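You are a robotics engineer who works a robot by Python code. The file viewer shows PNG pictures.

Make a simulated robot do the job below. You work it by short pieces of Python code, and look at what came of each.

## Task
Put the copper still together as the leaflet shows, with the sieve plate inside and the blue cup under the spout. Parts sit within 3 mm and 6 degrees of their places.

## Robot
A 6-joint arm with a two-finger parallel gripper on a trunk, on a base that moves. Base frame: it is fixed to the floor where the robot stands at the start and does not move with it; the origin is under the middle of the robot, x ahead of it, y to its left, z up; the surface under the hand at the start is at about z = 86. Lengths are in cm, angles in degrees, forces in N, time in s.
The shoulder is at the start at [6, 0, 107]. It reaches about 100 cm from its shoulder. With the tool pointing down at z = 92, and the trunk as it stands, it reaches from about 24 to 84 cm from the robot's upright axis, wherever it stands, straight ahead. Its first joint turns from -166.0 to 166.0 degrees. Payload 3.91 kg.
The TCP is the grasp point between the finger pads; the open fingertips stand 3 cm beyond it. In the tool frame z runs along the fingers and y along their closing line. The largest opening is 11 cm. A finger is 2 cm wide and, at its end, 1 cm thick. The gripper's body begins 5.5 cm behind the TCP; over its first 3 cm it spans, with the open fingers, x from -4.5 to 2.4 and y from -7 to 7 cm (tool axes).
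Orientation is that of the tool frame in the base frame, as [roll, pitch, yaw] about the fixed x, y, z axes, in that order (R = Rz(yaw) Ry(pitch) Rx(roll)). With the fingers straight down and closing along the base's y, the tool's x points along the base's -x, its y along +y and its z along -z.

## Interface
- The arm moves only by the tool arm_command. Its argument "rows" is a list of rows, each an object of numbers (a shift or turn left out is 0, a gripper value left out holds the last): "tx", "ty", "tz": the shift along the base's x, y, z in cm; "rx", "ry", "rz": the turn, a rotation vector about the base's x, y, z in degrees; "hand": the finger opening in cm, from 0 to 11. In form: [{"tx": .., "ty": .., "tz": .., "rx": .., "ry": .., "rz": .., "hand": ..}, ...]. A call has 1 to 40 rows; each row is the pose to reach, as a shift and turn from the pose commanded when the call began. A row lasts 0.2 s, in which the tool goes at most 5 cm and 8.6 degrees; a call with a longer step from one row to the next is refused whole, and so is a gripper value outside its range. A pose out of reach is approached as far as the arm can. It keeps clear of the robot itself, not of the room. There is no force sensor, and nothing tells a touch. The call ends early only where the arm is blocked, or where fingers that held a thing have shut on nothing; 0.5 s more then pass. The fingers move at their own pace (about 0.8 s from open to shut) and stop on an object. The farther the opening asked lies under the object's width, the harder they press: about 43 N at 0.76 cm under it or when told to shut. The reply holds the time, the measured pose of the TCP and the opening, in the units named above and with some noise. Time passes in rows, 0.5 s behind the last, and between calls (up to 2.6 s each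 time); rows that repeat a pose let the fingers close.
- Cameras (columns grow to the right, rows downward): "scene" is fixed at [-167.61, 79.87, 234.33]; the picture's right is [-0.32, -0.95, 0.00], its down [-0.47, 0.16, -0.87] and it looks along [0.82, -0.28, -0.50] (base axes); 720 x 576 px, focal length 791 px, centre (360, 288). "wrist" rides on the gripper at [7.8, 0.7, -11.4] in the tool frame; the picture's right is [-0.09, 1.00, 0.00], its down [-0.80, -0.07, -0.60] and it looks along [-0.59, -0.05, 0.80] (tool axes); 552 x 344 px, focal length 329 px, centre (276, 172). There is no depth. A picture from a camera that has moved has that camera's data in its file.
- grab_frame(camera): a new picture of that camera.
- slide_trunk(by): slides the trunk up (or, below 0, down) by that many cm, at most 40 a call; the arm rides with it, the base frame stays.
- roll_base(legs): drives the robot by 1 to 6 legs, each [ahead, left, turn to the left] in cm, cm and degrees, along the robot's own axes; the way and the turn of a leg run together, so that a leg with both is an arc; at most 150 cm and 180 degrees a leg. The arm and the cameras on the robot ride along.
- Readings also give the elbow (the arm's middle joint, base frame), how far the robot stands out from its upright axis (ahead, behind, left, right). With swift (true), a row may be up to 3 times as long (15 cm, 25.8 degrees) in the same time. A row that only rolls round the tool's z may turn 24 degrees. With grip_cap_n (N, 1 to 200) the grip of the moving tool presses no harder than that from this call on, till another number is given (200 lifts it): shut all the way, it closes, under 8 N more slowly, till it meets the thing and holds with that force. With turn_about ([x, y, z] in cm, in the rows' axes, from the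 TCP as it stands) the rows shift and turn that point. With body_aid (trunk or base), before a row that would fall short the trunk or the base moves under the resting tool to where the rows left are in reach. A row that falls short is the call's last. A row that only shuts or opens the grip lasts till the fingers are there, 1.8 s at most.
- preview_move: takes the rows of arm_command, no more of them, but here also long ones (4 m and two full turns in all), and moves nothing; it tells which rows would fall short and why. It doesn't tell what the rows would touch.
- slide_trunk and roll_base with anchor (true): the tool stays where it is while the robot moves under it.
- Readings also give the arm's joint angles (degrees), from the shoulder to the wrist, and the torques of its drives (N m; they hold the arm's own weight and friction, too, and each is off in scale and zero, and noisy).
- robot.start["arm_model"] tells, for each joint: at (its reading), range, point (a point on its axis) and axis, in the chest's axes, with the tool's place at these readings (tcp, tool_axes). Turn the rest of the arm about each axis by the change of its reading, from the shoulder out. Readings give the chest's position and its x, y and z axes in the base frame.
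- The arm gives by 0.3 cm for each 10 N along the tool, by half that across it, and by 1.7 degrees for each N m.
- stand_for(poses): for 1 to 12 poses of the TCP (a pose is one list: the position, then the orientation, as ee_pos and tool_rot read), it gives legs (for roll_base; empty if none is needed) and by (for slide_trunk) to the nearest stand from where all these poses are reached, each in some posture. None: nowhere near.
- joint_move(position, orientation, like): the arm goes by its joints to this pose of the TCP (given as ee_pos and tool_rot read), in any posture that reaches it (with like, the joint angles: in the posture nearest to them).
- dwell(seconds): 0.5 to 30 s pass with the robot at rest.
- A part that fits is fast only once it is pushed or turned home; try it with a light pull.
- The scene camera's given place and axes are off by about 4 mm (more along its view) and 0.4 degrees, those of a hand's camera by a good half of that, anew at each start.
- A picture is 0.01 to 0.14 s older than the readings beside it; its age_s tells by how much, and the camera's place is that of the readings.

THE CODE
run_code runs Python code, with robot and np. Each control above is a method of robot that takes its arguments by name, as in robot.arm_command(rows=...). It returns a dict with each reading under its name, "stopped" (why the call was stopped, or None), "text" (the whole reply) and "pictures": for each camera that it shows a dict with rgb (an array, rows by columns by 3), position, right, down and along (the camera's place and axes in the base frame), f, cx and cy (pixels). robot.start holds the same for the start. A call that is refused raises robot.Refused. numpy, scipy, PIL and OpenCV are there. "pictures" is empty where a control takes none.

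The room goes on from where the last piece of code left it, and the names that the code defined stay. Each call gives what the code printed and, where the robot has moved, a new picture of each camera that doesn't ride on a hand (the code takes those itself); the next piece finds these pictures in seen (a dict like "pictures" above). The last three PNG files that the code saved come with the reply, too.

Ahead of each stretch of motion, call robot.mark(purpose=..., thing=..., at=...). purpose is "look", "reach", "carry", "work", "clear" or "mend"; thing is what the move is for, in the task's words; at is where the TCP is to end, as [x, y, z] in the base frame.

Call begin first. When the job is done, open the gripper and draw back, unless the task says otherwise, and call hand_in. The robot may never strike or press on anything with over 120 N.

Request:
begin()

```text
The code runs in /workdir/runs/start0.
time_s: 0.0
ee_pos: [52.26, 29.33, 116.47]
tool_rot: [-179.9, 0.0, 180.0]
grip_width: 11.0
joint angles: [-39.3, 32.6, 0.0, 63.7, 0.0, 83.7, 39.3]
joint torques: [-1.68, -17.09, -0.6, -8.45, -1.17, -0.14, -0.17]
elbow: [20.77, 12.05, 146.04]
trunk travel left (down, up): [-48.5, 5.5]
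robot x, y, heading: [0.06, -0.39, 0.1]
stands out: [57.2, 28.0, 39.4, 28.0]
chest position: [0.09, 0.01, 107.06]
chest axes: [[1.0, 0.0, -0.0009], [0.0, 1.0, -0.0011], [0.0009, 0.0011, 1.0]]
at 0 s; pictures: scene
```

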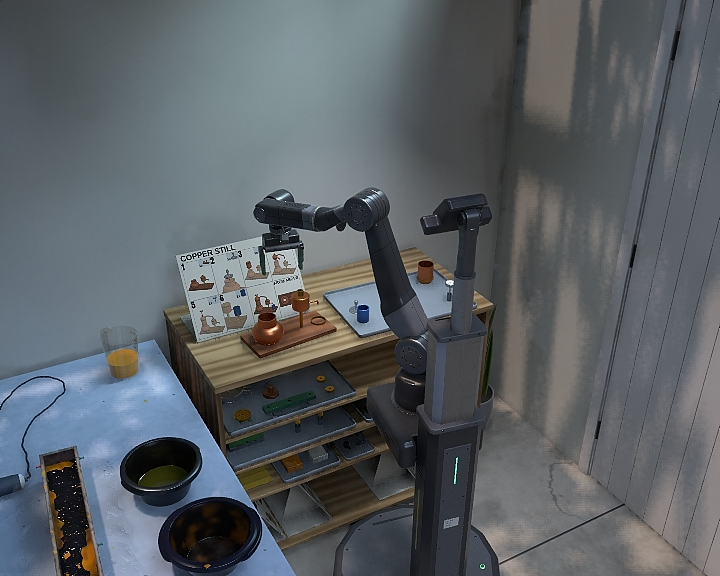

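```python
from PIL import Image
import json
print(robot.start.keys())
print(robot.start['arm_model'])
w=robot.grab_frame(camera='wrist')
print(w['text'])
p=w['pictures']['wrist']
print({k:v for k,v in p.items() if k!='rgb'})
W0=p
Image.fromarray(p['rgb']).resize((1656,1032),Image.LANCZOS).save('w0.png')
s=robot.grab_frame(camera='scene')['pictures']['scene']
S0=s
print({k:v for k,v in s.items() if k!='rgb'})
im=Image.fromarray(s['rgb'])
im.crop((165,225,345,375)).resize((1440,1200),Image.LANCZOS).save('s0a.png')
im.crop((310,230,500,350)).resize((1520,960),Image.LANCZOS).save('s0b.png')
```

```text
dict_keys(['stopped', 'text', 'time_s', 'ee_pos', 'tool_rot', 'grip_width', 'joint angles', 'joint torques', 'elbow', 'trunk travel left (down, up)', 'robot x, y, heading', 'stands out', 'chest position', 'chest axes', 'pictures', 'arm_model'])
{'at': [-39.28, 32.61, 0.0, 63.72, 0.0, 83.67, 39.28], 'range': [[-164.0, 164.0], [-84.0, 118.0], [0.0, 0.0], [2.0, 152.0], [-164.0, 164.0], [-115.0, 115.0], [-172.0, 172.0]], 'point': [[5.92, -0.09, -17.98], [5.9, -0.11, 0.02], [11.27, 4.28, 10.89], [20.54, 11.85, 38.96], [28.99, 18.76, 32.73], [51.94, 29.13, 30.07], [51.95, 29.13, 23.07]], 'axis': [[0.0009, 0.0011, -1.0], [-0.6331, 0.774, 0.0002], [0.0, 0.0, 0.0], [-0.6331, 0.774, 0.0002], [0.7694, 0.6294, -0.1089], [-0.6331, 0.774, 0.0002], [0.0009, 0.001, -1.0]], 'slides': [False, False, False, False, False, False, False], 'tcp': [51.96, 29.15, 9.57], 'tool_axes': [[-1.0, 0.0, -0.0009], [0.0, 1.0, 0.001], [0.0009, 0.001, -1.0]]}
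taken
{'position': array([ 44.42,  30.15, 127.98]), 'right': array([ 0.088 ,  0.9961, -0.0011]), 'down': array([ 0.8016, -0.0702,  0.5937]), 'along': array([ 0.5913, -0.0532, -0.8047]), 'f': 328.8, 'cx': 276.0, 'cy': 172.0, 'age_s': 0.041}
{'position': array([-167.61,   79.87,  234.33]), 'right': array([-0.3232, -0.9463,  0.    ]), 'down': array([-0.4708,  0.1608, -0.8675]), 'along': array([ 0.8209, -0.2804, -0.4975]), 'f': 791.3, 'cx': 360.0, 'cy': 288.0, 'age_s': 0.05}
at 0 s; pictures: w0.png, s0a.png, s0b.png
```

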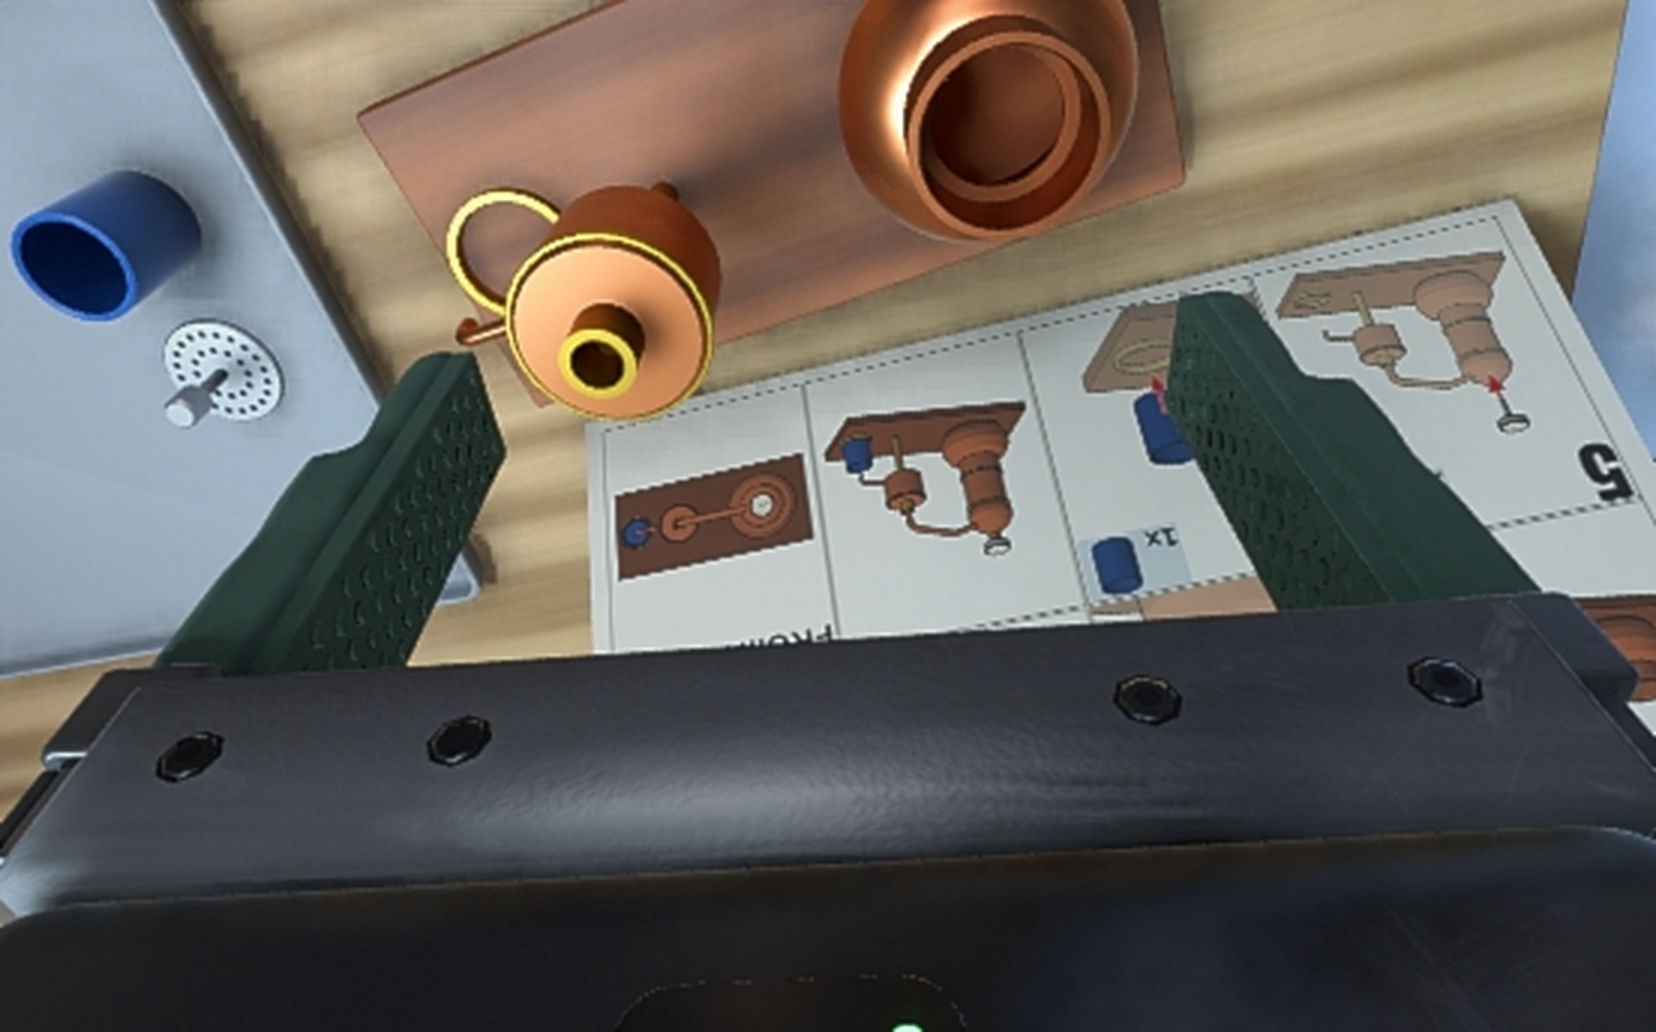

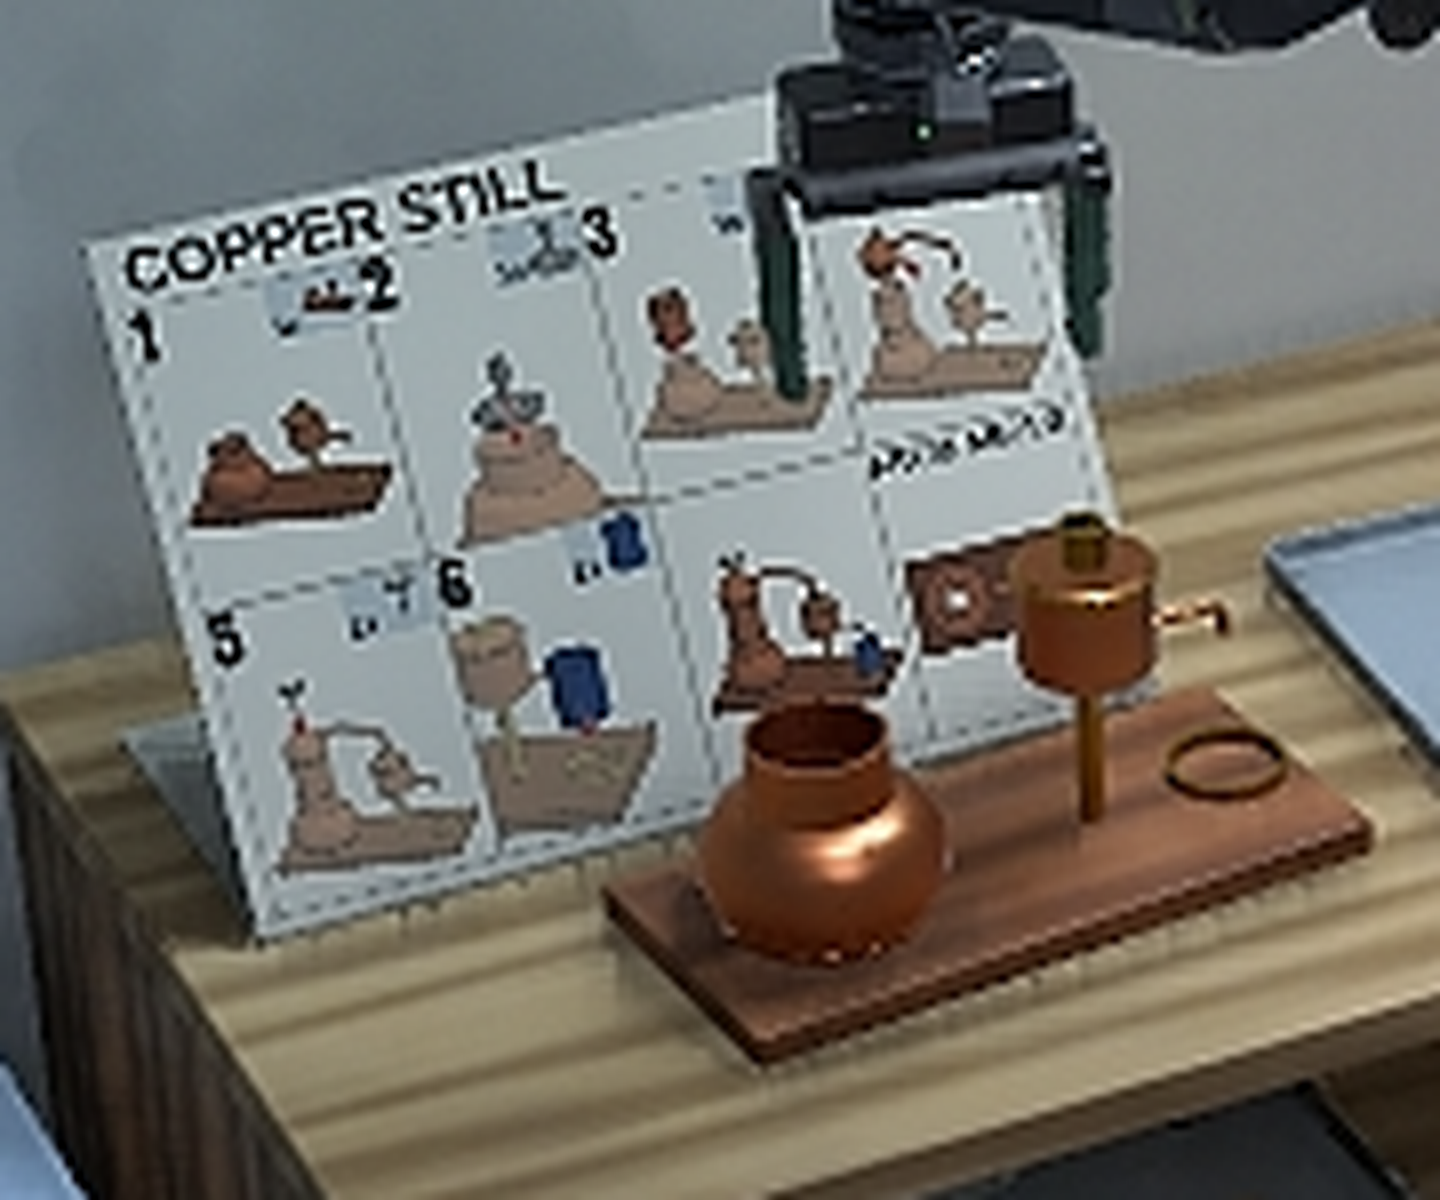

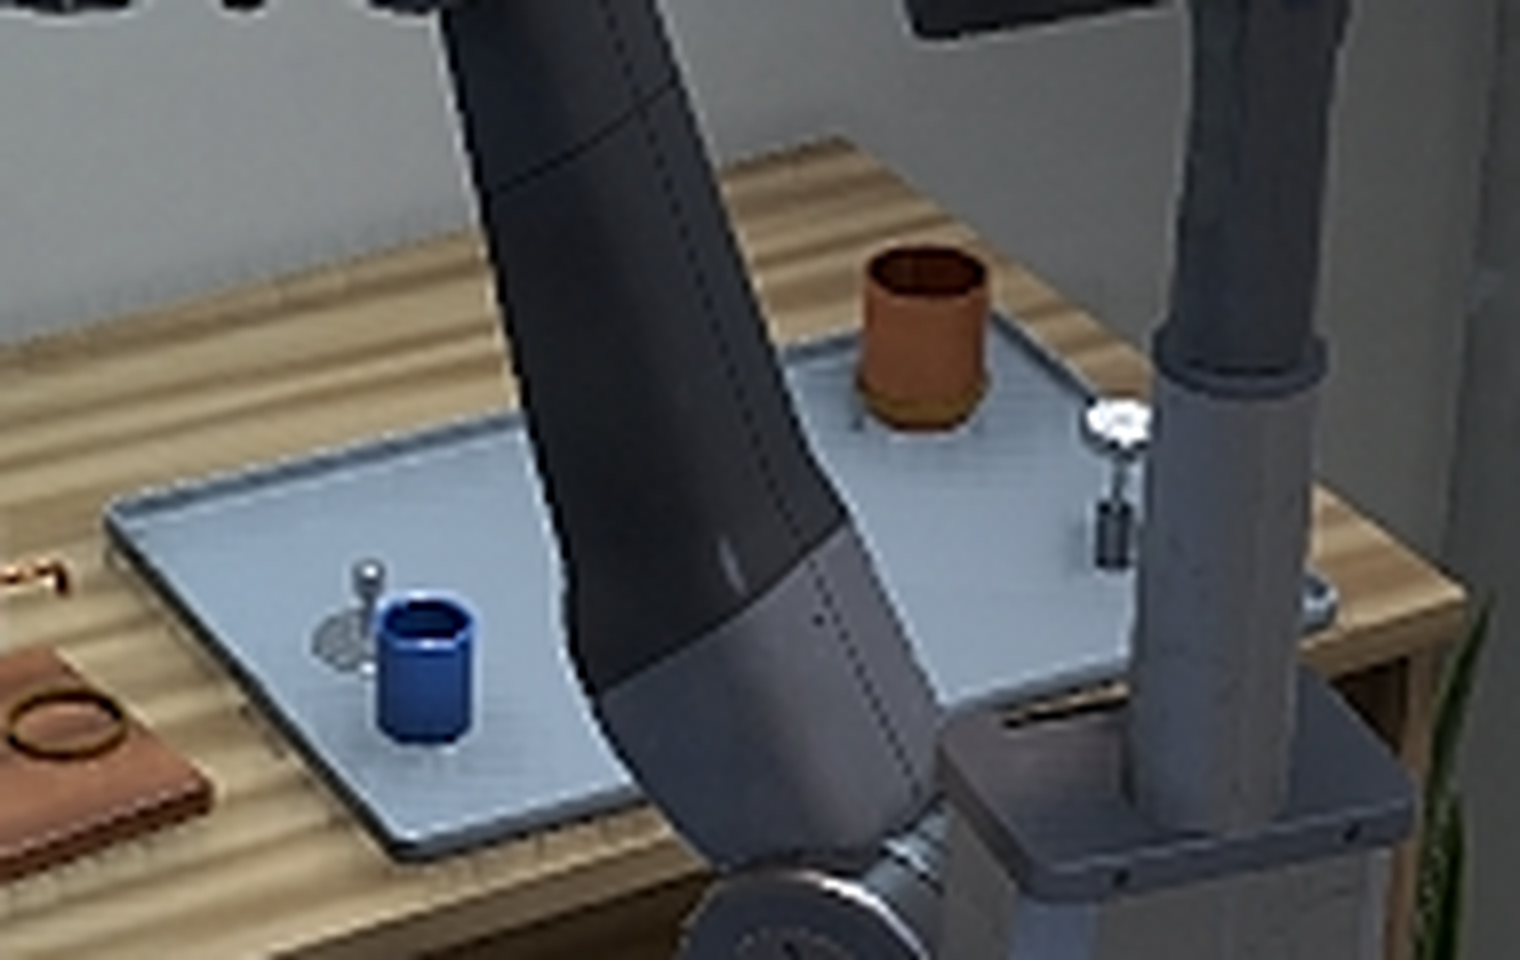

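```python
import cv2
from scipy.spatial.transform import Rotation as Rot
def grab(cam,n=6):
    ps=[robot.grab_frame(camera=cam)['pictures'][cam] for i in range(n)]
    p=dict(ps[-1]); p['rgb']=np.mean([q['rgb'].astype(float) for q in ps],0).round().astype(np.uint8)
    for k in ('position','right','down','along'):
        p[k]=np.mean([q[k] for q in ps],0)
    return p
def ray(p,u,v):
    d=p['along']+p['right']*(u-p['cx'])/p['f']+p['down']*(v-p['cy'])/p['f']
    return d/np.linalg.norm(d)
def onz(p,u,v,z):
    d=ray(p,u,v); return p['position']+d*(z-p['position'][2])/d[2]
def proj(p,X):
    X=np.asarray(X,float)-p['position']
    z=X@p['along']
    return np.stack([p['cx']+p['f']*(X@p['right'])/z,p['cy']+p['f']*(X@p['down'])/z],-1)
def tri(obs):
    A=np.zeros((3,3));b=np.zeros(3)
    for p,u,v in obs:
        d=ray(p,u,v);M=np.eye(3)-np.outer(d,d);A+=M;b+=M@p['position']
    X=np.linalg.solve(A,b)
    return X,[ (proj(p,X)-[u,v]).round(2) for p,u,v in obs]
def crop(p,box,k,name,curves=(),grid=10,gamma=1.0):
    x0,y0,x1,y1=box
    a=p['rgb'][y0:y1,x0:x1]
    if gamma!=1: a=(255*(a/255.)**gamma).astype(np.uint8)
    a=cv2.resize(a,None,fx=k,fy=k,interpolation=cv2.INTER_CUBIC).copy()
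    # convention: pixel i spans [i,i+1)
    for c in curves:
        q=(proj(p,c)-[x0,y0])*k
        for x,y in q.reshape(-1,2):
            if abs(x)<1e4 and abs(y)<1e4: cv2.circle(a,(int(round(x)),int(round(y))),1,(0,255,0),-1)
    if grid:
        for x in range(-(-x0//grid)*grid,x1,grid):
            cv2.line(a,((x-x0)*k,0),((x-x0)*k,8),(255,255,0),1);cv2.putText(a,str(x),((x-x0)*k-10,20),0,0.38,(255,255,0),1)
        for y in range(-(-y0//grid)*grid,y1,grid):
            cv2.line(a,(0,(y-y0)*k),(8,(y-y0)*k),(255,255,0),1);cv2.putText(a,str(y),(10,(y-y0)*k+4),0,0.38,(255,255,0),1)
    Image.fromarray(a).save(name)
W0=grab('wrist',10);S0=grab('scene',16)
print(W0['position'],W0['along'])
Image.fromarray(W0['rgb'][50:225,185:552][::-1,::-1]).resize((367*5,175*5),Image.LANCZOS).save('a.png')
crop(S0,(170,235,310,345),10,'b.png',grid=0)
crop(W0,(0,0,400,160),4,'c.png',grid=20)
```

```text
[ 44.42  30.15 127.98] [ 0.5913 -0.0532 -0.8047]
at 0 s; pictures: a.png, b.png, c.png
```

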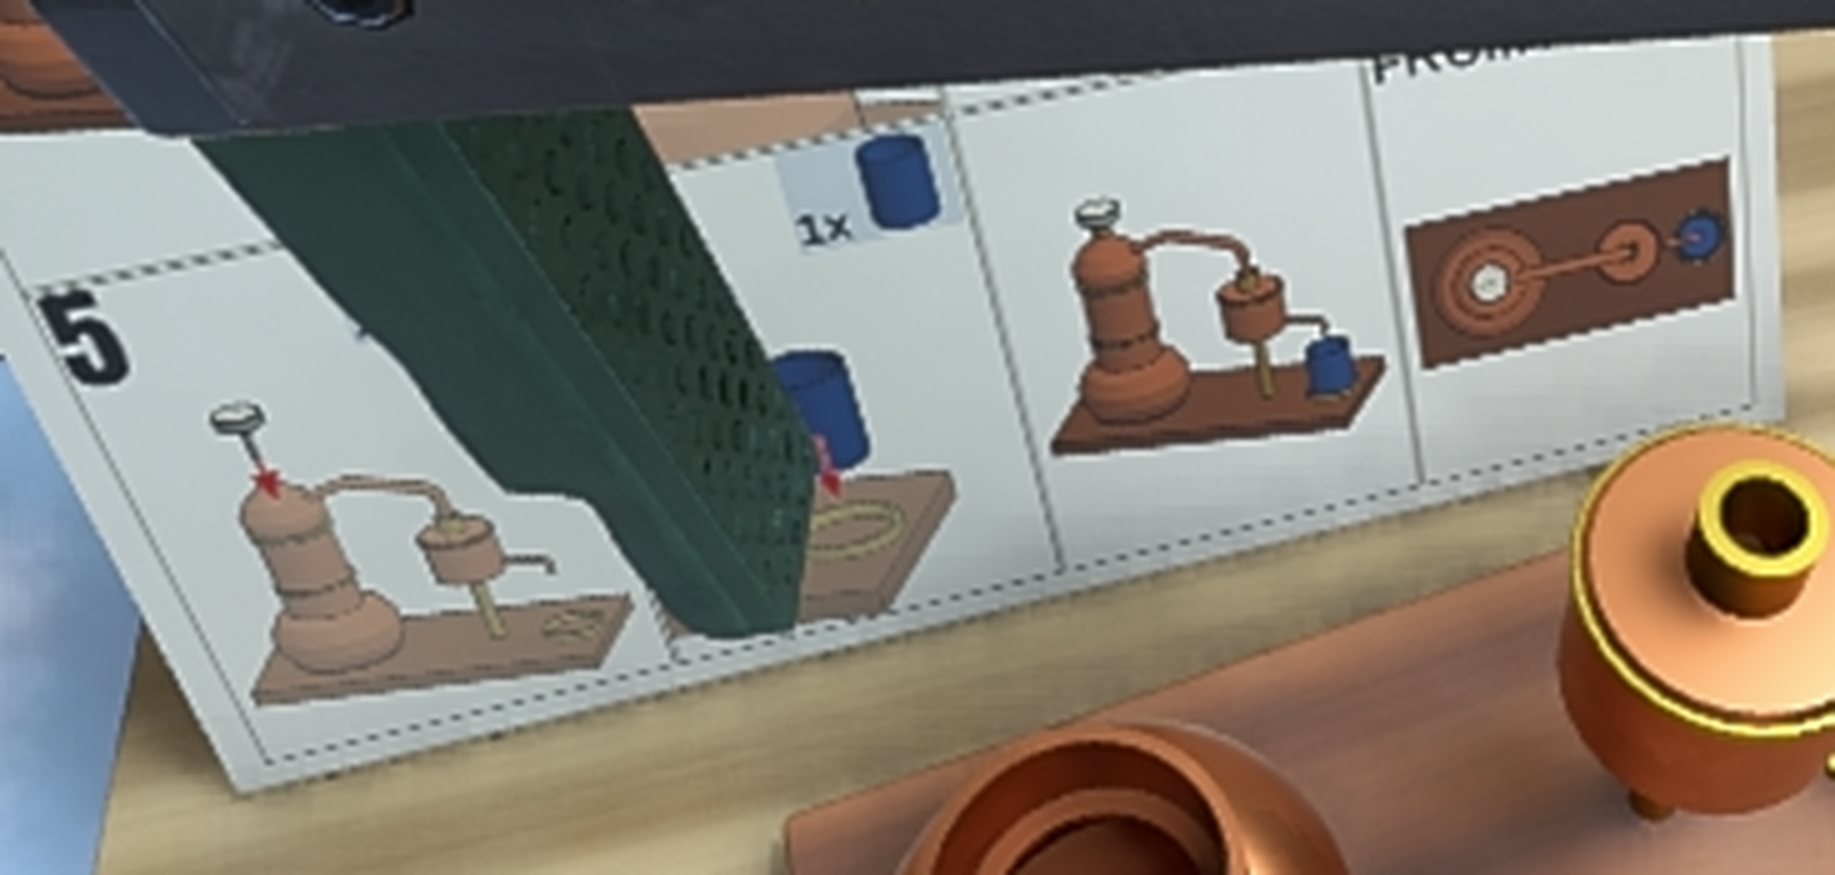

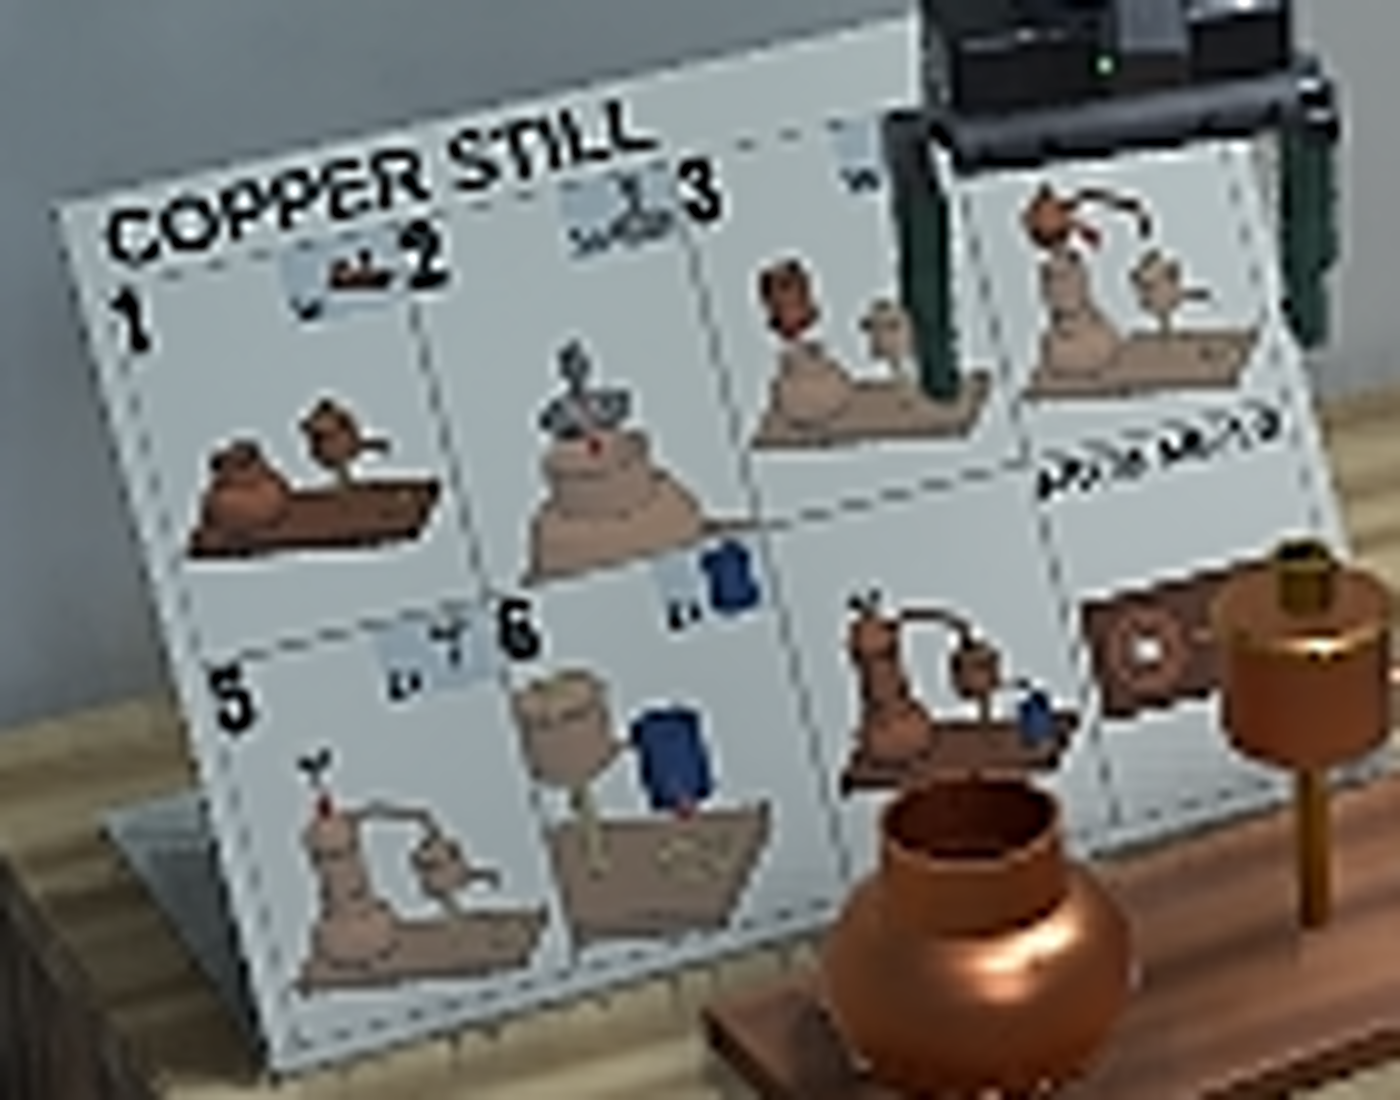

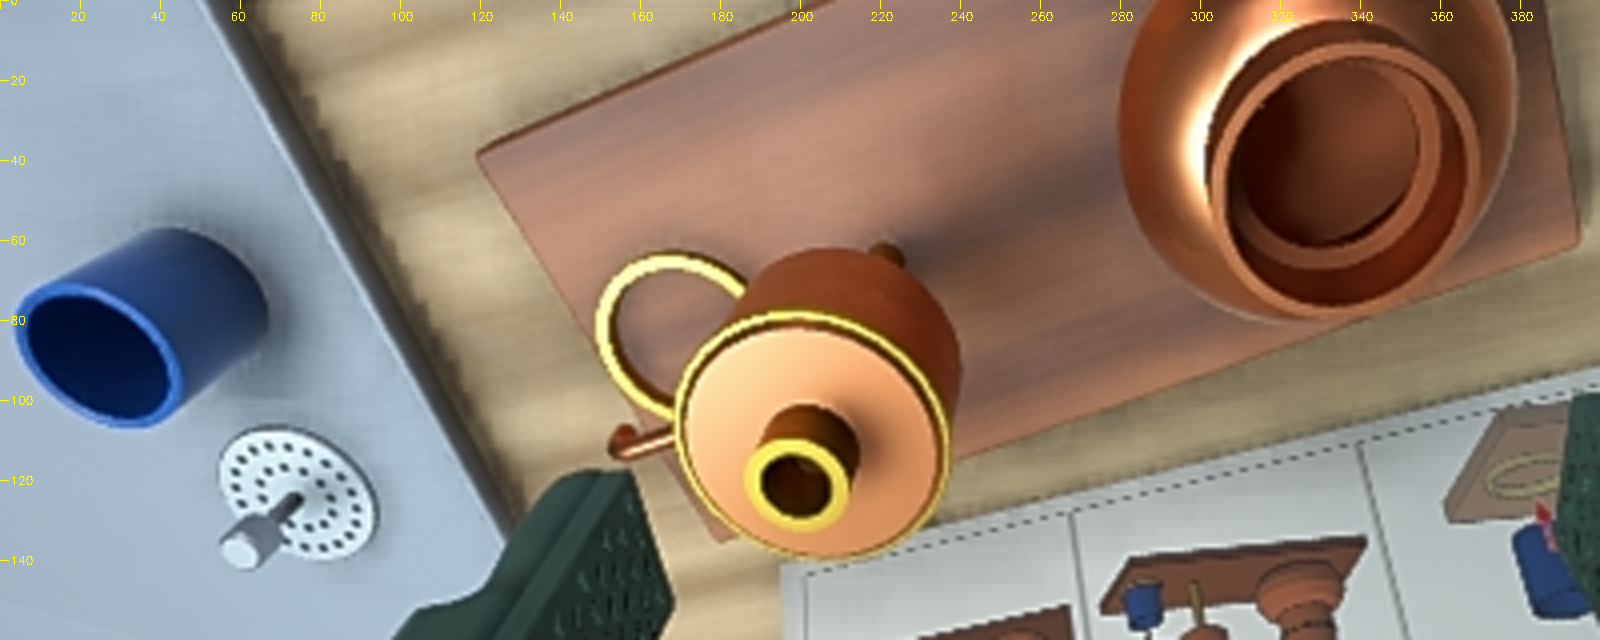

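```python
crop(S0,(235,280,385,365),11,'a.png',grid=10)
crop(W0,(0,45,130,155),10,'b.png',grid=10)
crop(W0,(270,0,400,100),10,'c.png',grid=10)
```

```text
at 0 s; pictures: a.png, b.png, c.png
```

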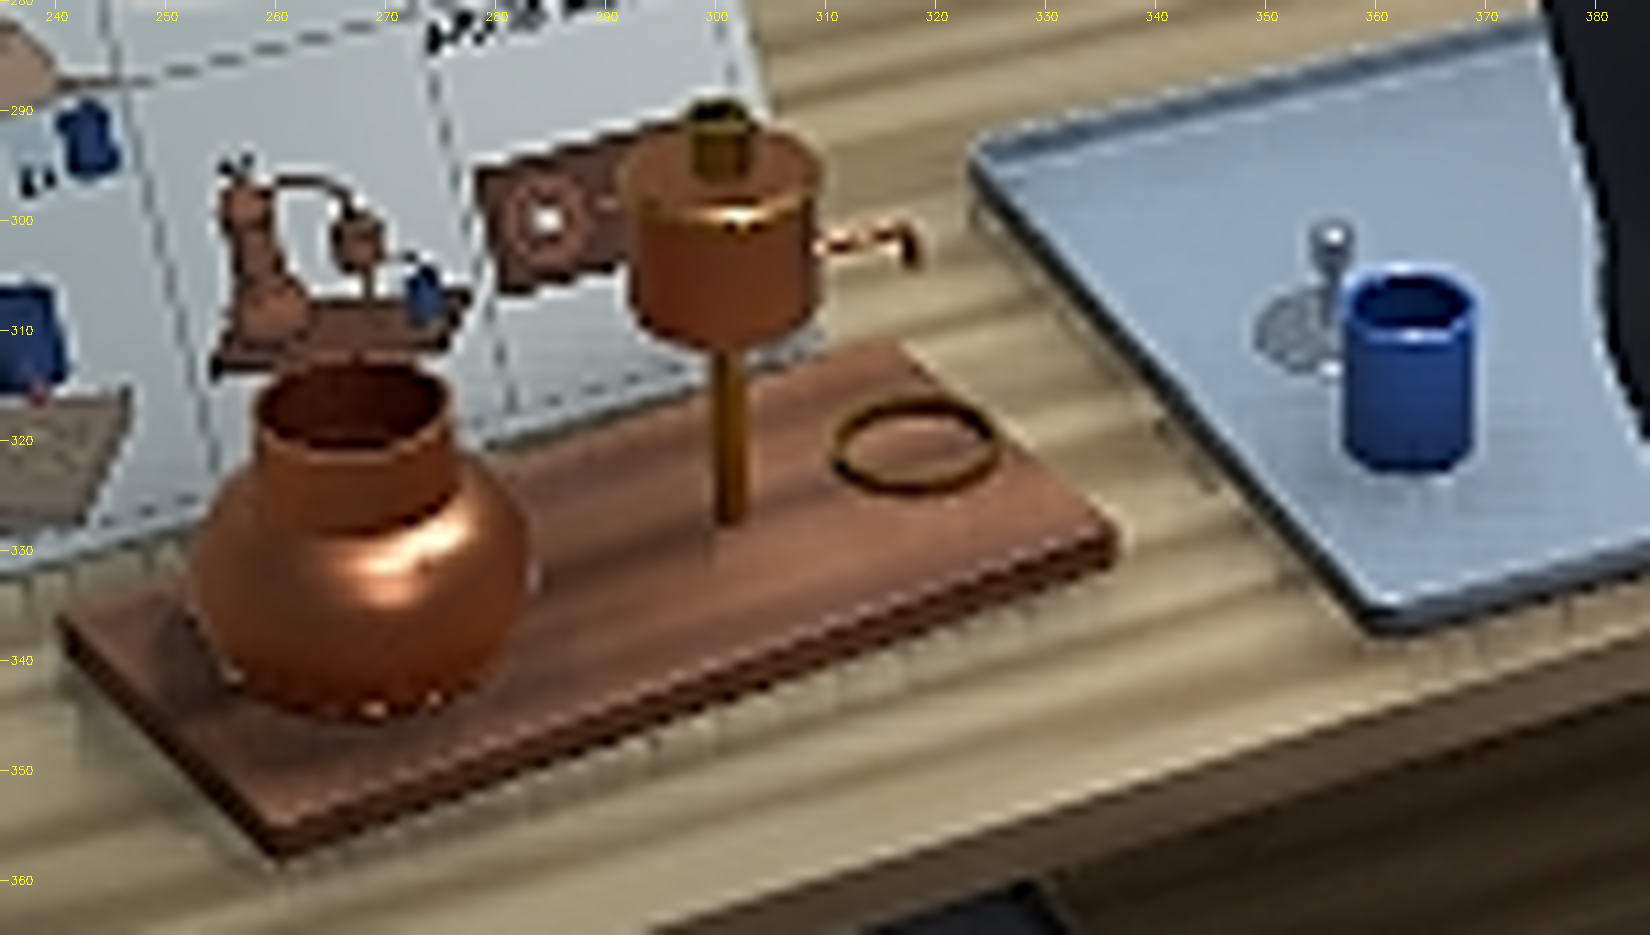

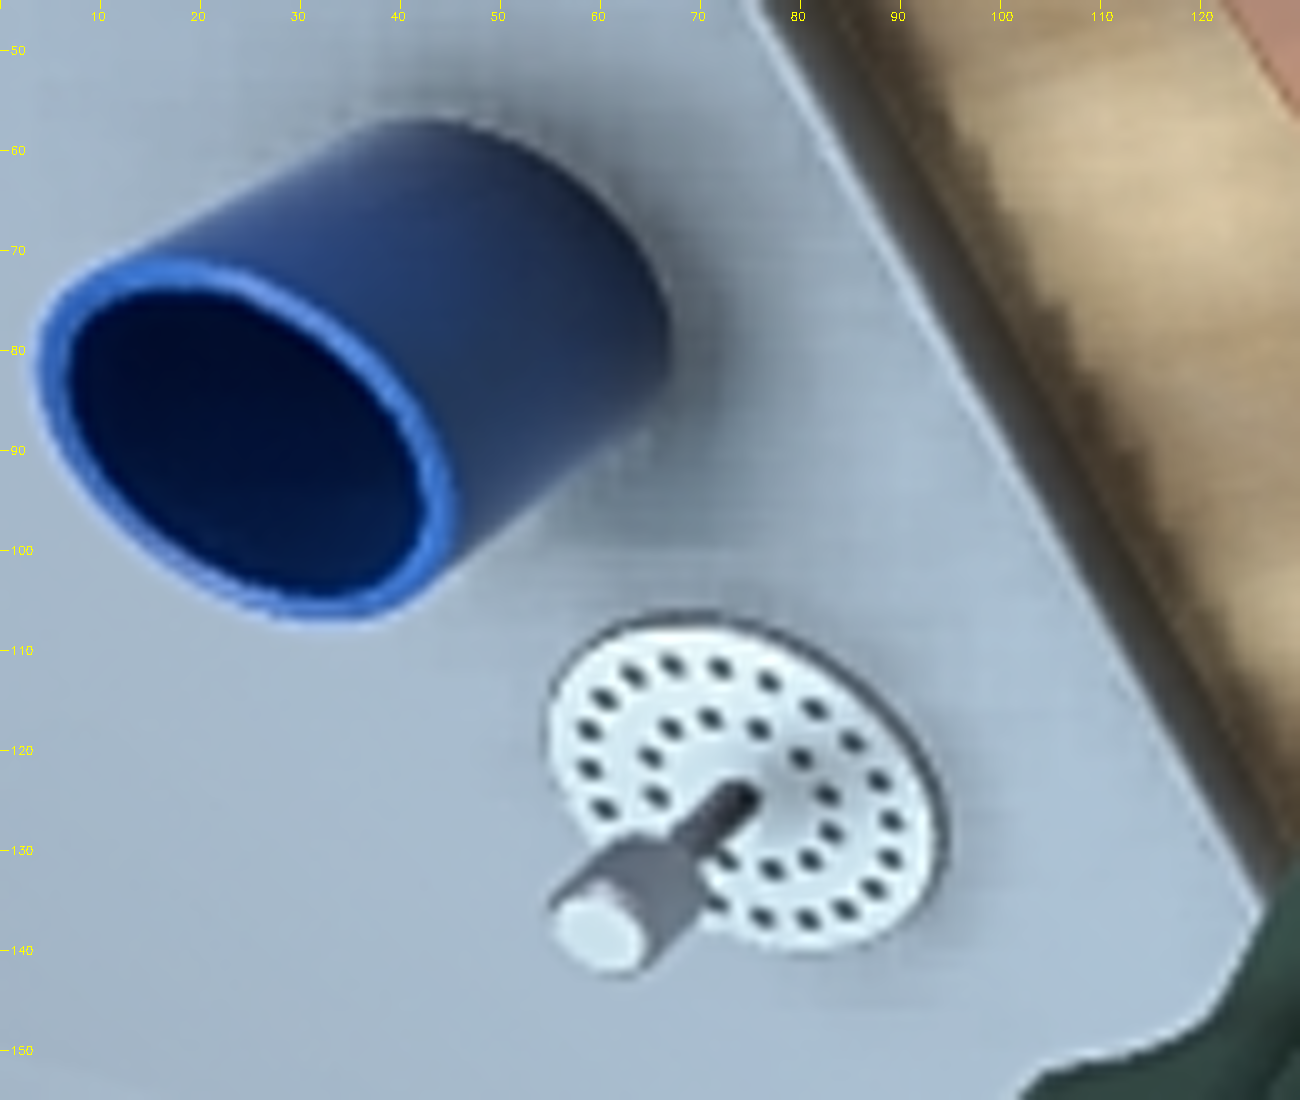

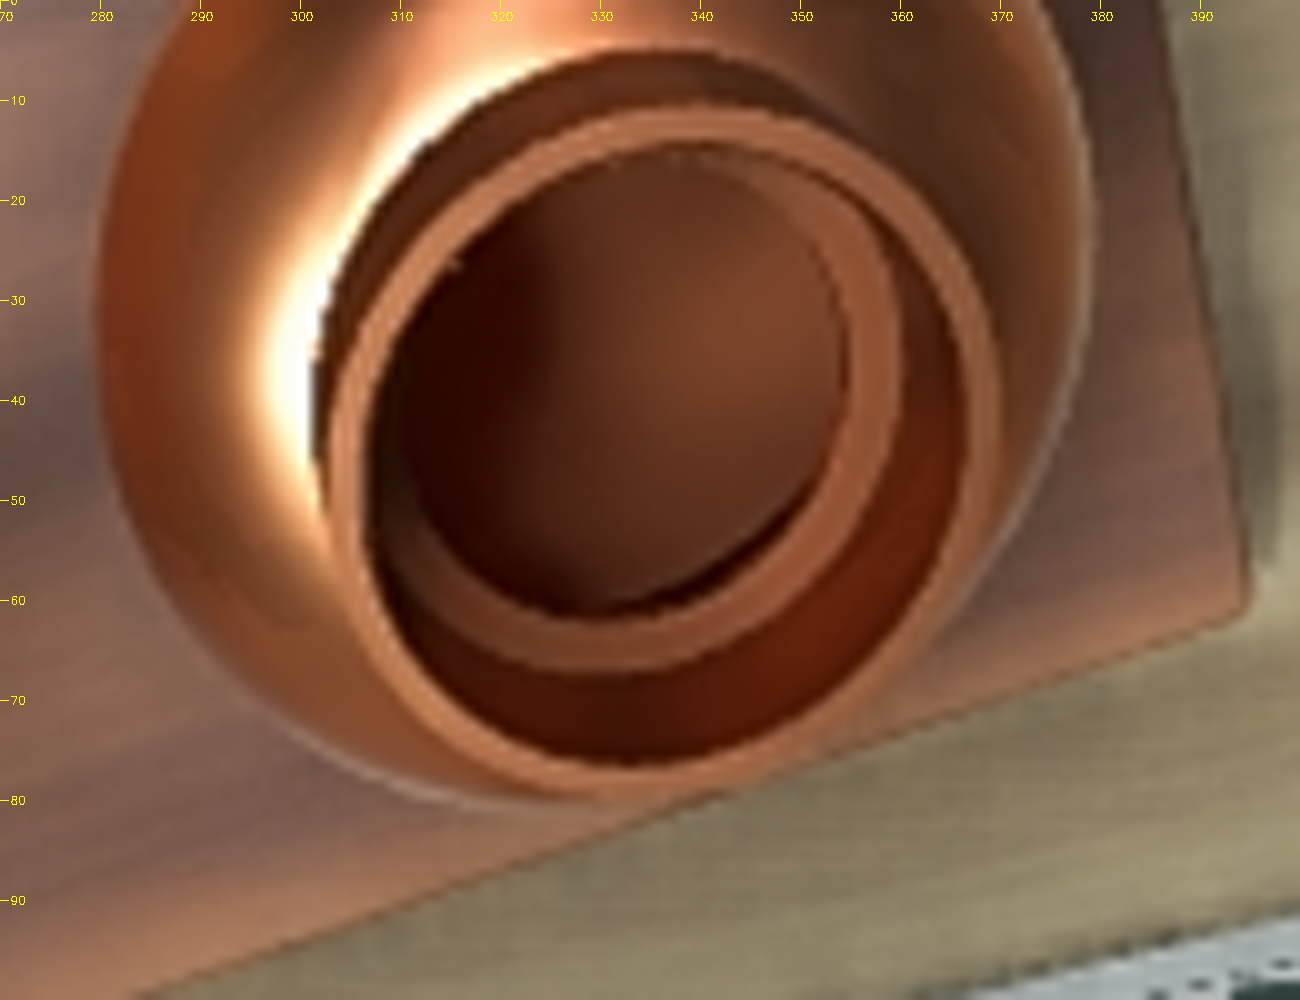

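```python
def s_(x,y): return (S0,235+x/11,280+y/11)
pts={'pot':[s_(352,407),(W0,336.3,45.3)],
'cond':[s_(718,113),(W0,199.3,121)],
'ring':[s_(917,443),(W0,170,83)],
'cup':[s_(1409,303),(W0,24.8,89)],
'knob':[s_(1332,236),(W0,60,138)],
'sieve':[s_(1332,330),(W0,74.2,124.3)],
'c1':[s_(1118,528),(W0,119,38.7)],
'c2':[s_(57,617),(W0,395.3,61)],
'c3':[s_(890,337),(W0,180,136)],
'post':[s_(731,520),(W0,222,65)],
}
for k,o in pts.items():
    X,r=tri(o);print(k,X.round(2),r)
for n,u,v,z in [('col',425.5,281,86.5),('thermo',449.3,300.5,86.5),('tray',360,338,86.5),('tray',323,294,87),('tray',477,305,87),('leaf top',176,255,110)]:
    print(n,onz(S0,u,v,z).round(1))
print(tri([(S0,197.3,342.5),(W0,552-240/5,225-795/5)]))
```

```text
pot [54.45 36.01 94.33] [array([2.38, 0.5 ]), array([7.6 , 2.53])]
cond [ 57.81  23.06 101.  ] [array([ 3.19, -1.09]), array([12.56, -1.4 ])]
ring [58.9  16.6  87.31] [array([ 3.51, -1.61]), array([10.71, -1.72])]
cup [56.17  1.43 91.61] [array([ 2.34, -2.85]), array([11.33, -5.47])]
knob [63.24  1.53 90.31] [array([ 2.57, -3.24]), array([10.82, -6.31])]
sieve [63.38  1.44 86.52] [array([ 2.7 , -2.95]), array([10.04, -5.08])]
c1 [53.12 11.85 86.78] [array([ 3.19, -1.99]), array([11.21, -2.37])]
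c2 [59.77 44.89 85.18] [array([1.75, 0.76]), array([4.42, 2.21])]
c3 [67.25 15.25 86.1 ] [array([ 3.07, -1.45]), array([ 8.39, -1.77])]
post [57.82 23.16 86.04] [array([ 3.27, -0.71]), array([9.1 , 0.11])]
col [ 73.3 -28.8  86.5]
thermo [ 57.1 -31.4  86.5]
tray [44.1  7.5 86.5]
tray [75.7 11.2 87. ]
tray [ 50.2 -39.1  87. ]
leaf top [ 79.2  61.8 110. ]
(array([61.96487595, 59.50787208, 84.31301598]), [array([1.  , 0.79]), array([2.68, 1.85])])
at 0 s; pictures: none, as the robot has not moved
```

```python
def Rof(rpy): return Rot.from_euler('xyz',rpy,degrees=True)
RD=Rof([180,0,180])
def Ryaw(a): return Rot.from_euler('z',a,degrees=True)*RD
cmd={'p':np.array(robot.start['ee_pos'],float),'R':Rof(robot.start['tool_rot']),'h':11.0}
last=robot.start
LOG=[]
def send(P,Rs,H,**kw):
    global last
    rows=[]
    for p,R,h in zip(P,Rs,H):
        t=p-cmd['p'];r=(R*cmd['R'].inv()).as_rotvec(degrees=True)
        d=dict(tx=float(t[0]),ty=float(t[1]),tz=float(t[2]),rx=float(r[0]),ry=float(r[1]),rz=float(r[2]))
        if h is not None: d['hand']=float(h)
        rows.append(d)
    if kw.pop('preview',False):
        r=robot.preview_move(rows=rows);print(len(rows),'rows',r['text']);return r
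    r=robot.arm_command(rows=rows,**kw)
    cmd['p']=np.array(P[-1],float);cmd['R']=Rs[-1]
    if H[-1] is not None: cmd['h']=H[-1]
    last=r;LOG.append((cmd['p'].copy(),cmd['R'],r))
    print('rows',len(rows),'t',r['time_s'],'stopped',r['stopped'],'pos',r['ee_pos'],'err',(np.array(r['ee_pos'])-cmd['p']).round(2),'rot',r['tool_rot'],'rerr',(Rof(r['tool_rot'])*cmd['R'].inv()).as_rotvec(degrees=True).round(2),'grip',r['grip_width'],'tq',r['joint torques'])
    if r['stopped']: print(r['text'])
    return r
def plan(wps,R=None,hand=None,vmax=4.0,wmax=7.5,blend=4.0,rspan=(0,1),hspan=(0,1),nmin=2):
    pts=[cmd['p']]+[np.array(w,float) for w in wps]
    path=[pts[0]]
    for i in range(1,len(pts)-1):
        a,b,c=pts[i-1],pts[i],pts[i+1]
        la=np.linalg.norm(b-a);lc=np.linalg.norm(c-b)
        p0=b+(a-b)/la*min(blend,la/2);p2=b+(c-b)/lc*min(blend,lc/2)
        for t in np.linspace(0,1,20): path.append((1-t)**2*p0+2*t*(1-t)*b+t*t*p2)
    path.append(pts[-1]);path=np.array(path)
    s=np.r_[0,np.cumsum(np.linalg.norm(np.diff(path,axis=0),axis=1))];L=s[-1]
    R=cmd['R'] if R is None else R
    rv=(R*cmd['R'].inv()).as_rotvec(degrees=True)
    for n in range(nmin,41):
        k=np.arange(n)+.5;ra=min(3,n/2)
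        v=np.minimum(1,np.minimum(k,n-k)/ra);u=np.cumsum(v)/v.sum()
        ur=np.clip((u-rspan[0])/(rspan[1]-rspan[0]),0,1)
        if np.diff(np.r_[0,u]).max()*L<=vmax and np.diff(np.r_[0,ur]).max()*np.linalg.norm(rv)<=wmax: break
    P=[np.array([np.interp(x*L,s,path[:,j]) for j in range(3)]) if L>1e-6 else pts[-1] for x in u]
    Rs=[Rot.from_rotvec(rv*x,degrees=True)*cmd['R'] for x in ur]
    if hand is None: H=[None]*n
    else:
        uh=np.clip((u-hspan[0])/(hspan[1]-hspan[0]),0,1);H=[];lh=cmd['h']
        for x in uh:
            h=cmd['h']+(hand-cmd['h'])*x
            if abs(h-hand)<0.35: h=hand
            if abs(h-lh)>=0.35 or h==hand: lh=h
            H.append(lh)
    return P,Rs,H
def go(wps,R=None,hand=None,preview=False,kw={},**k):
    return send(*plan(wps,R,hand,**k),preview=preview,**kw)
V={}
def snap(name,n=8):
    p=grab('wrist',n);p['ee']=np.array(last['ee_pos']);p['rot']=np.array(last['tool_rot']);p['grip']=last['grip_width'];p['cmdp']=cmd['p'].copy();p['cmdR']=cmd['R']
    V[name]=p;crop(p,(0,0,552,260),3,'w.png',grid=20);return p
W0.update(ee=np.array(last['ee_pos']),rot=np.array(last['tool_rot']),grip=11.0,cmdp=cmd['p'].copy(),cmdR=cmd['R']);V['w0']=W0
robot.mark(purpose='reach',thing='sieve plate',at=[63.3,0.6,92])
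go([[60.5,2.5,106]],R=RD,hand=5)
W1=snap('w1')
S1=grab('scene',12)
crop(S1,(315,235,485,345),9,'b.png')
```

```text
rows 11 t 3.3 stopped None pos [60.43, 2.44, 105.86] err [-0.07 -0.06 -0.14] rot [-179.9, -0.4, -179.9] rerr [-0.1  0.4  0.1] grip 4.99 tq [-1.19, -18.12, -0.45, -7.05, -1.13, -0.04, -0.14]
at 3 s; pictures: scene, w.png, b.png
```

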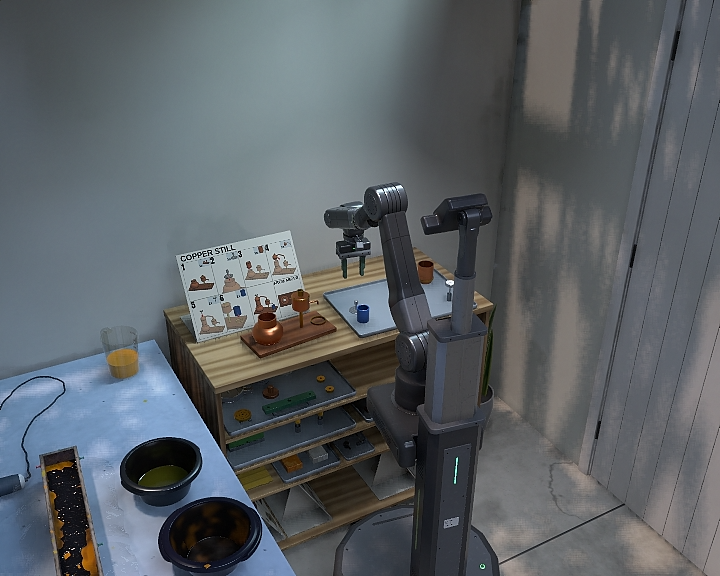

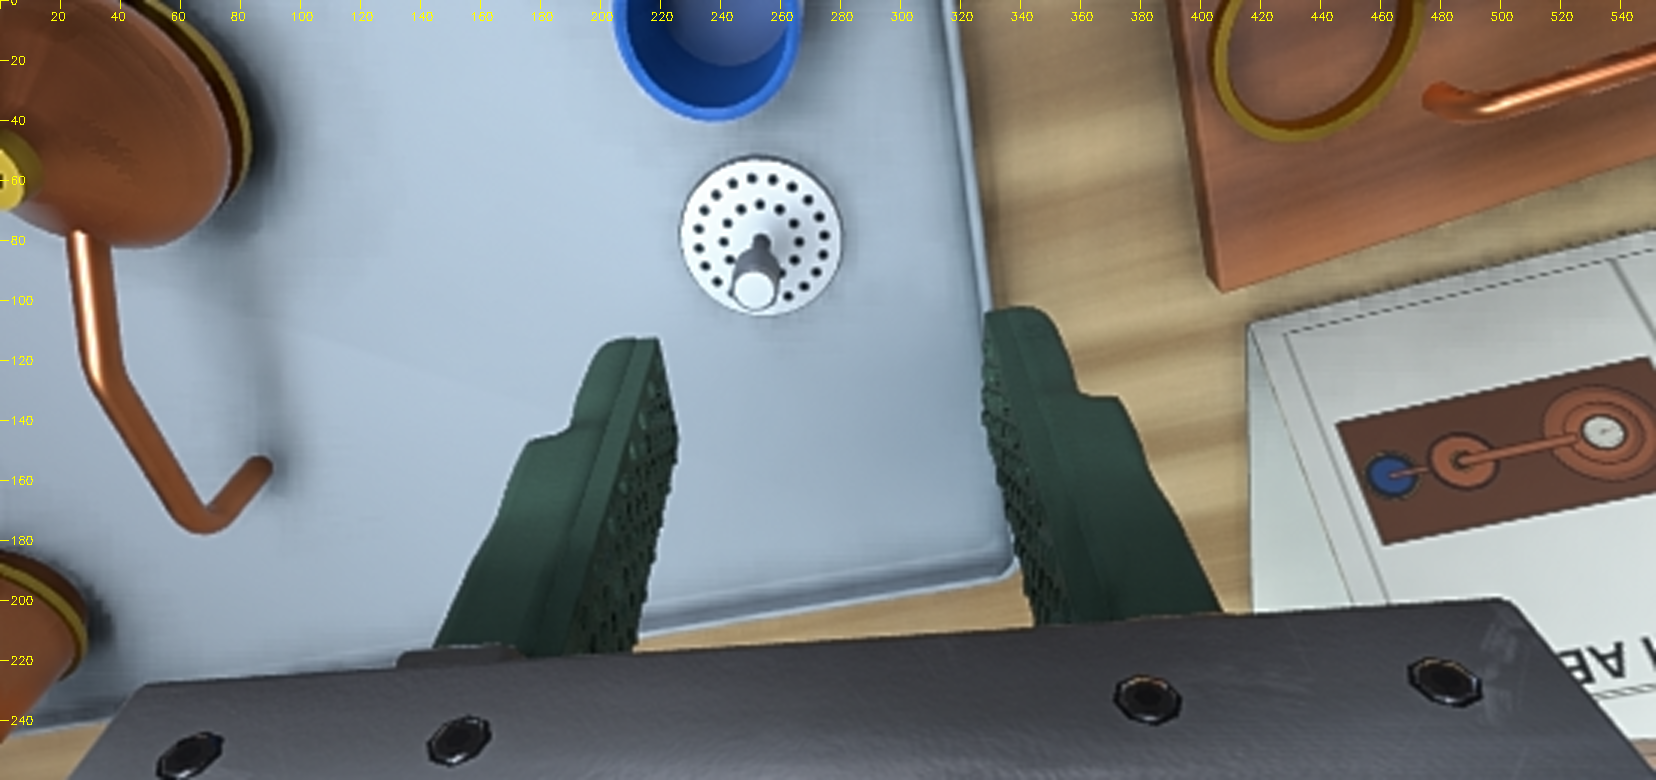

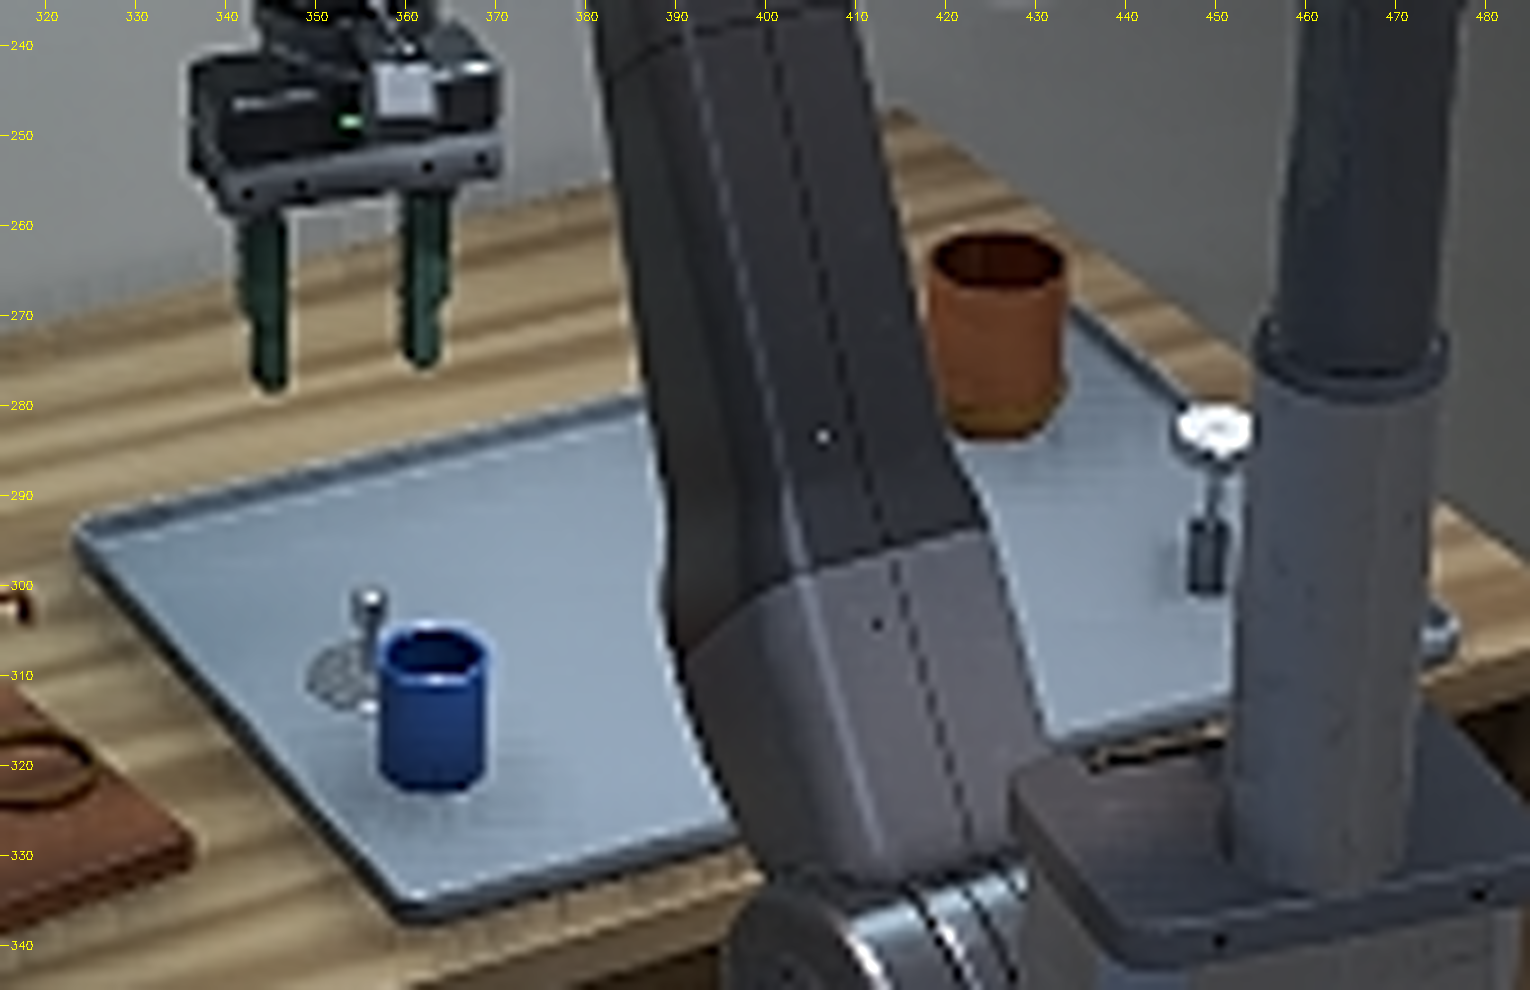

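```python
r=robot.grab_frame(camera='wrist');print({k:v for k,v in r.items() if k!='pictures'})
print({k:v for k,v in r['pictures']['wrist'].items() if k!='rgb'})
for p in (W0,W1):
    R=Rof(p['rot']).as_matrix()
    print(p['position'],R.T@(p['position']-p['ee']),R.T@p['right'],R.T@p['down'],R.T@p['along'])
print(tri([(W0,74.2,124.3),(W1,761/3,241/3)]))
print(tri([(W0,60,138),(W1,754/3,290/3)]))
print(tri([(W0,180,136),(W1,1223/3,293/3)]))
crop(S1,(170,225,310,345),10,'a.png',grid=0)
crop(W1,(180,40,360,170),8,'b.png',gamma=0.7)
crop(W0,(110,80,450,200),5,'c.png',gamma=0.7)
```

```text
{'stopped': None, 'text': 'taken', 'taken': ''}
{'position': array([ 52.67,   3.23, 117.29]), 'right': array([ 0.0856,  0.9963, -0.003 ]), 'down': array([ 0.8038, -0.0673,  0.5911]), 'along': array([ 0.5886, -0.0531, -0.8066]), 'f': 328.8, 'cx': 276.0, 'cy': 172.0, 'age_s': 0.049}
[ 44.42  30.15 127.98] [  7.84         0.79991002 -11.51141364] [-8.80000000e-02  9.96100403e-01 -6.38523261e-04] [-0.8016     -0.07123609 -0.59357657] [-0.5913     -0.05179545  0.80479163]
[ 52.67   3.23 117.29] [  7.8382161    0.78368724 -11.37694171] [-8.73575557e-02  9.96151737e-01  6.51581521e-04] [-0.79953511 -0.06974412 -0.59657549] [-0.59412317 -0.05272656  0.80256507]
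(array([6.38145826e+01, 4.89662338e-02, 8.70361310e+01]), [array([0.08, 0.19]), array([-0.11, -0.34])])
(array([6.38163742e+01, 6.61637945e-02, 9.08140715e+01]), [array([0.11, 0.3 ]), array([-0.14, -0.5 ])])
(array([66.53795209, 14.57447181, 87.71854763]), [array([-0.03, -0.07]), array([-0.01,  0.06])])
at 3 s; pictures: a.png, b.png, c.png
```

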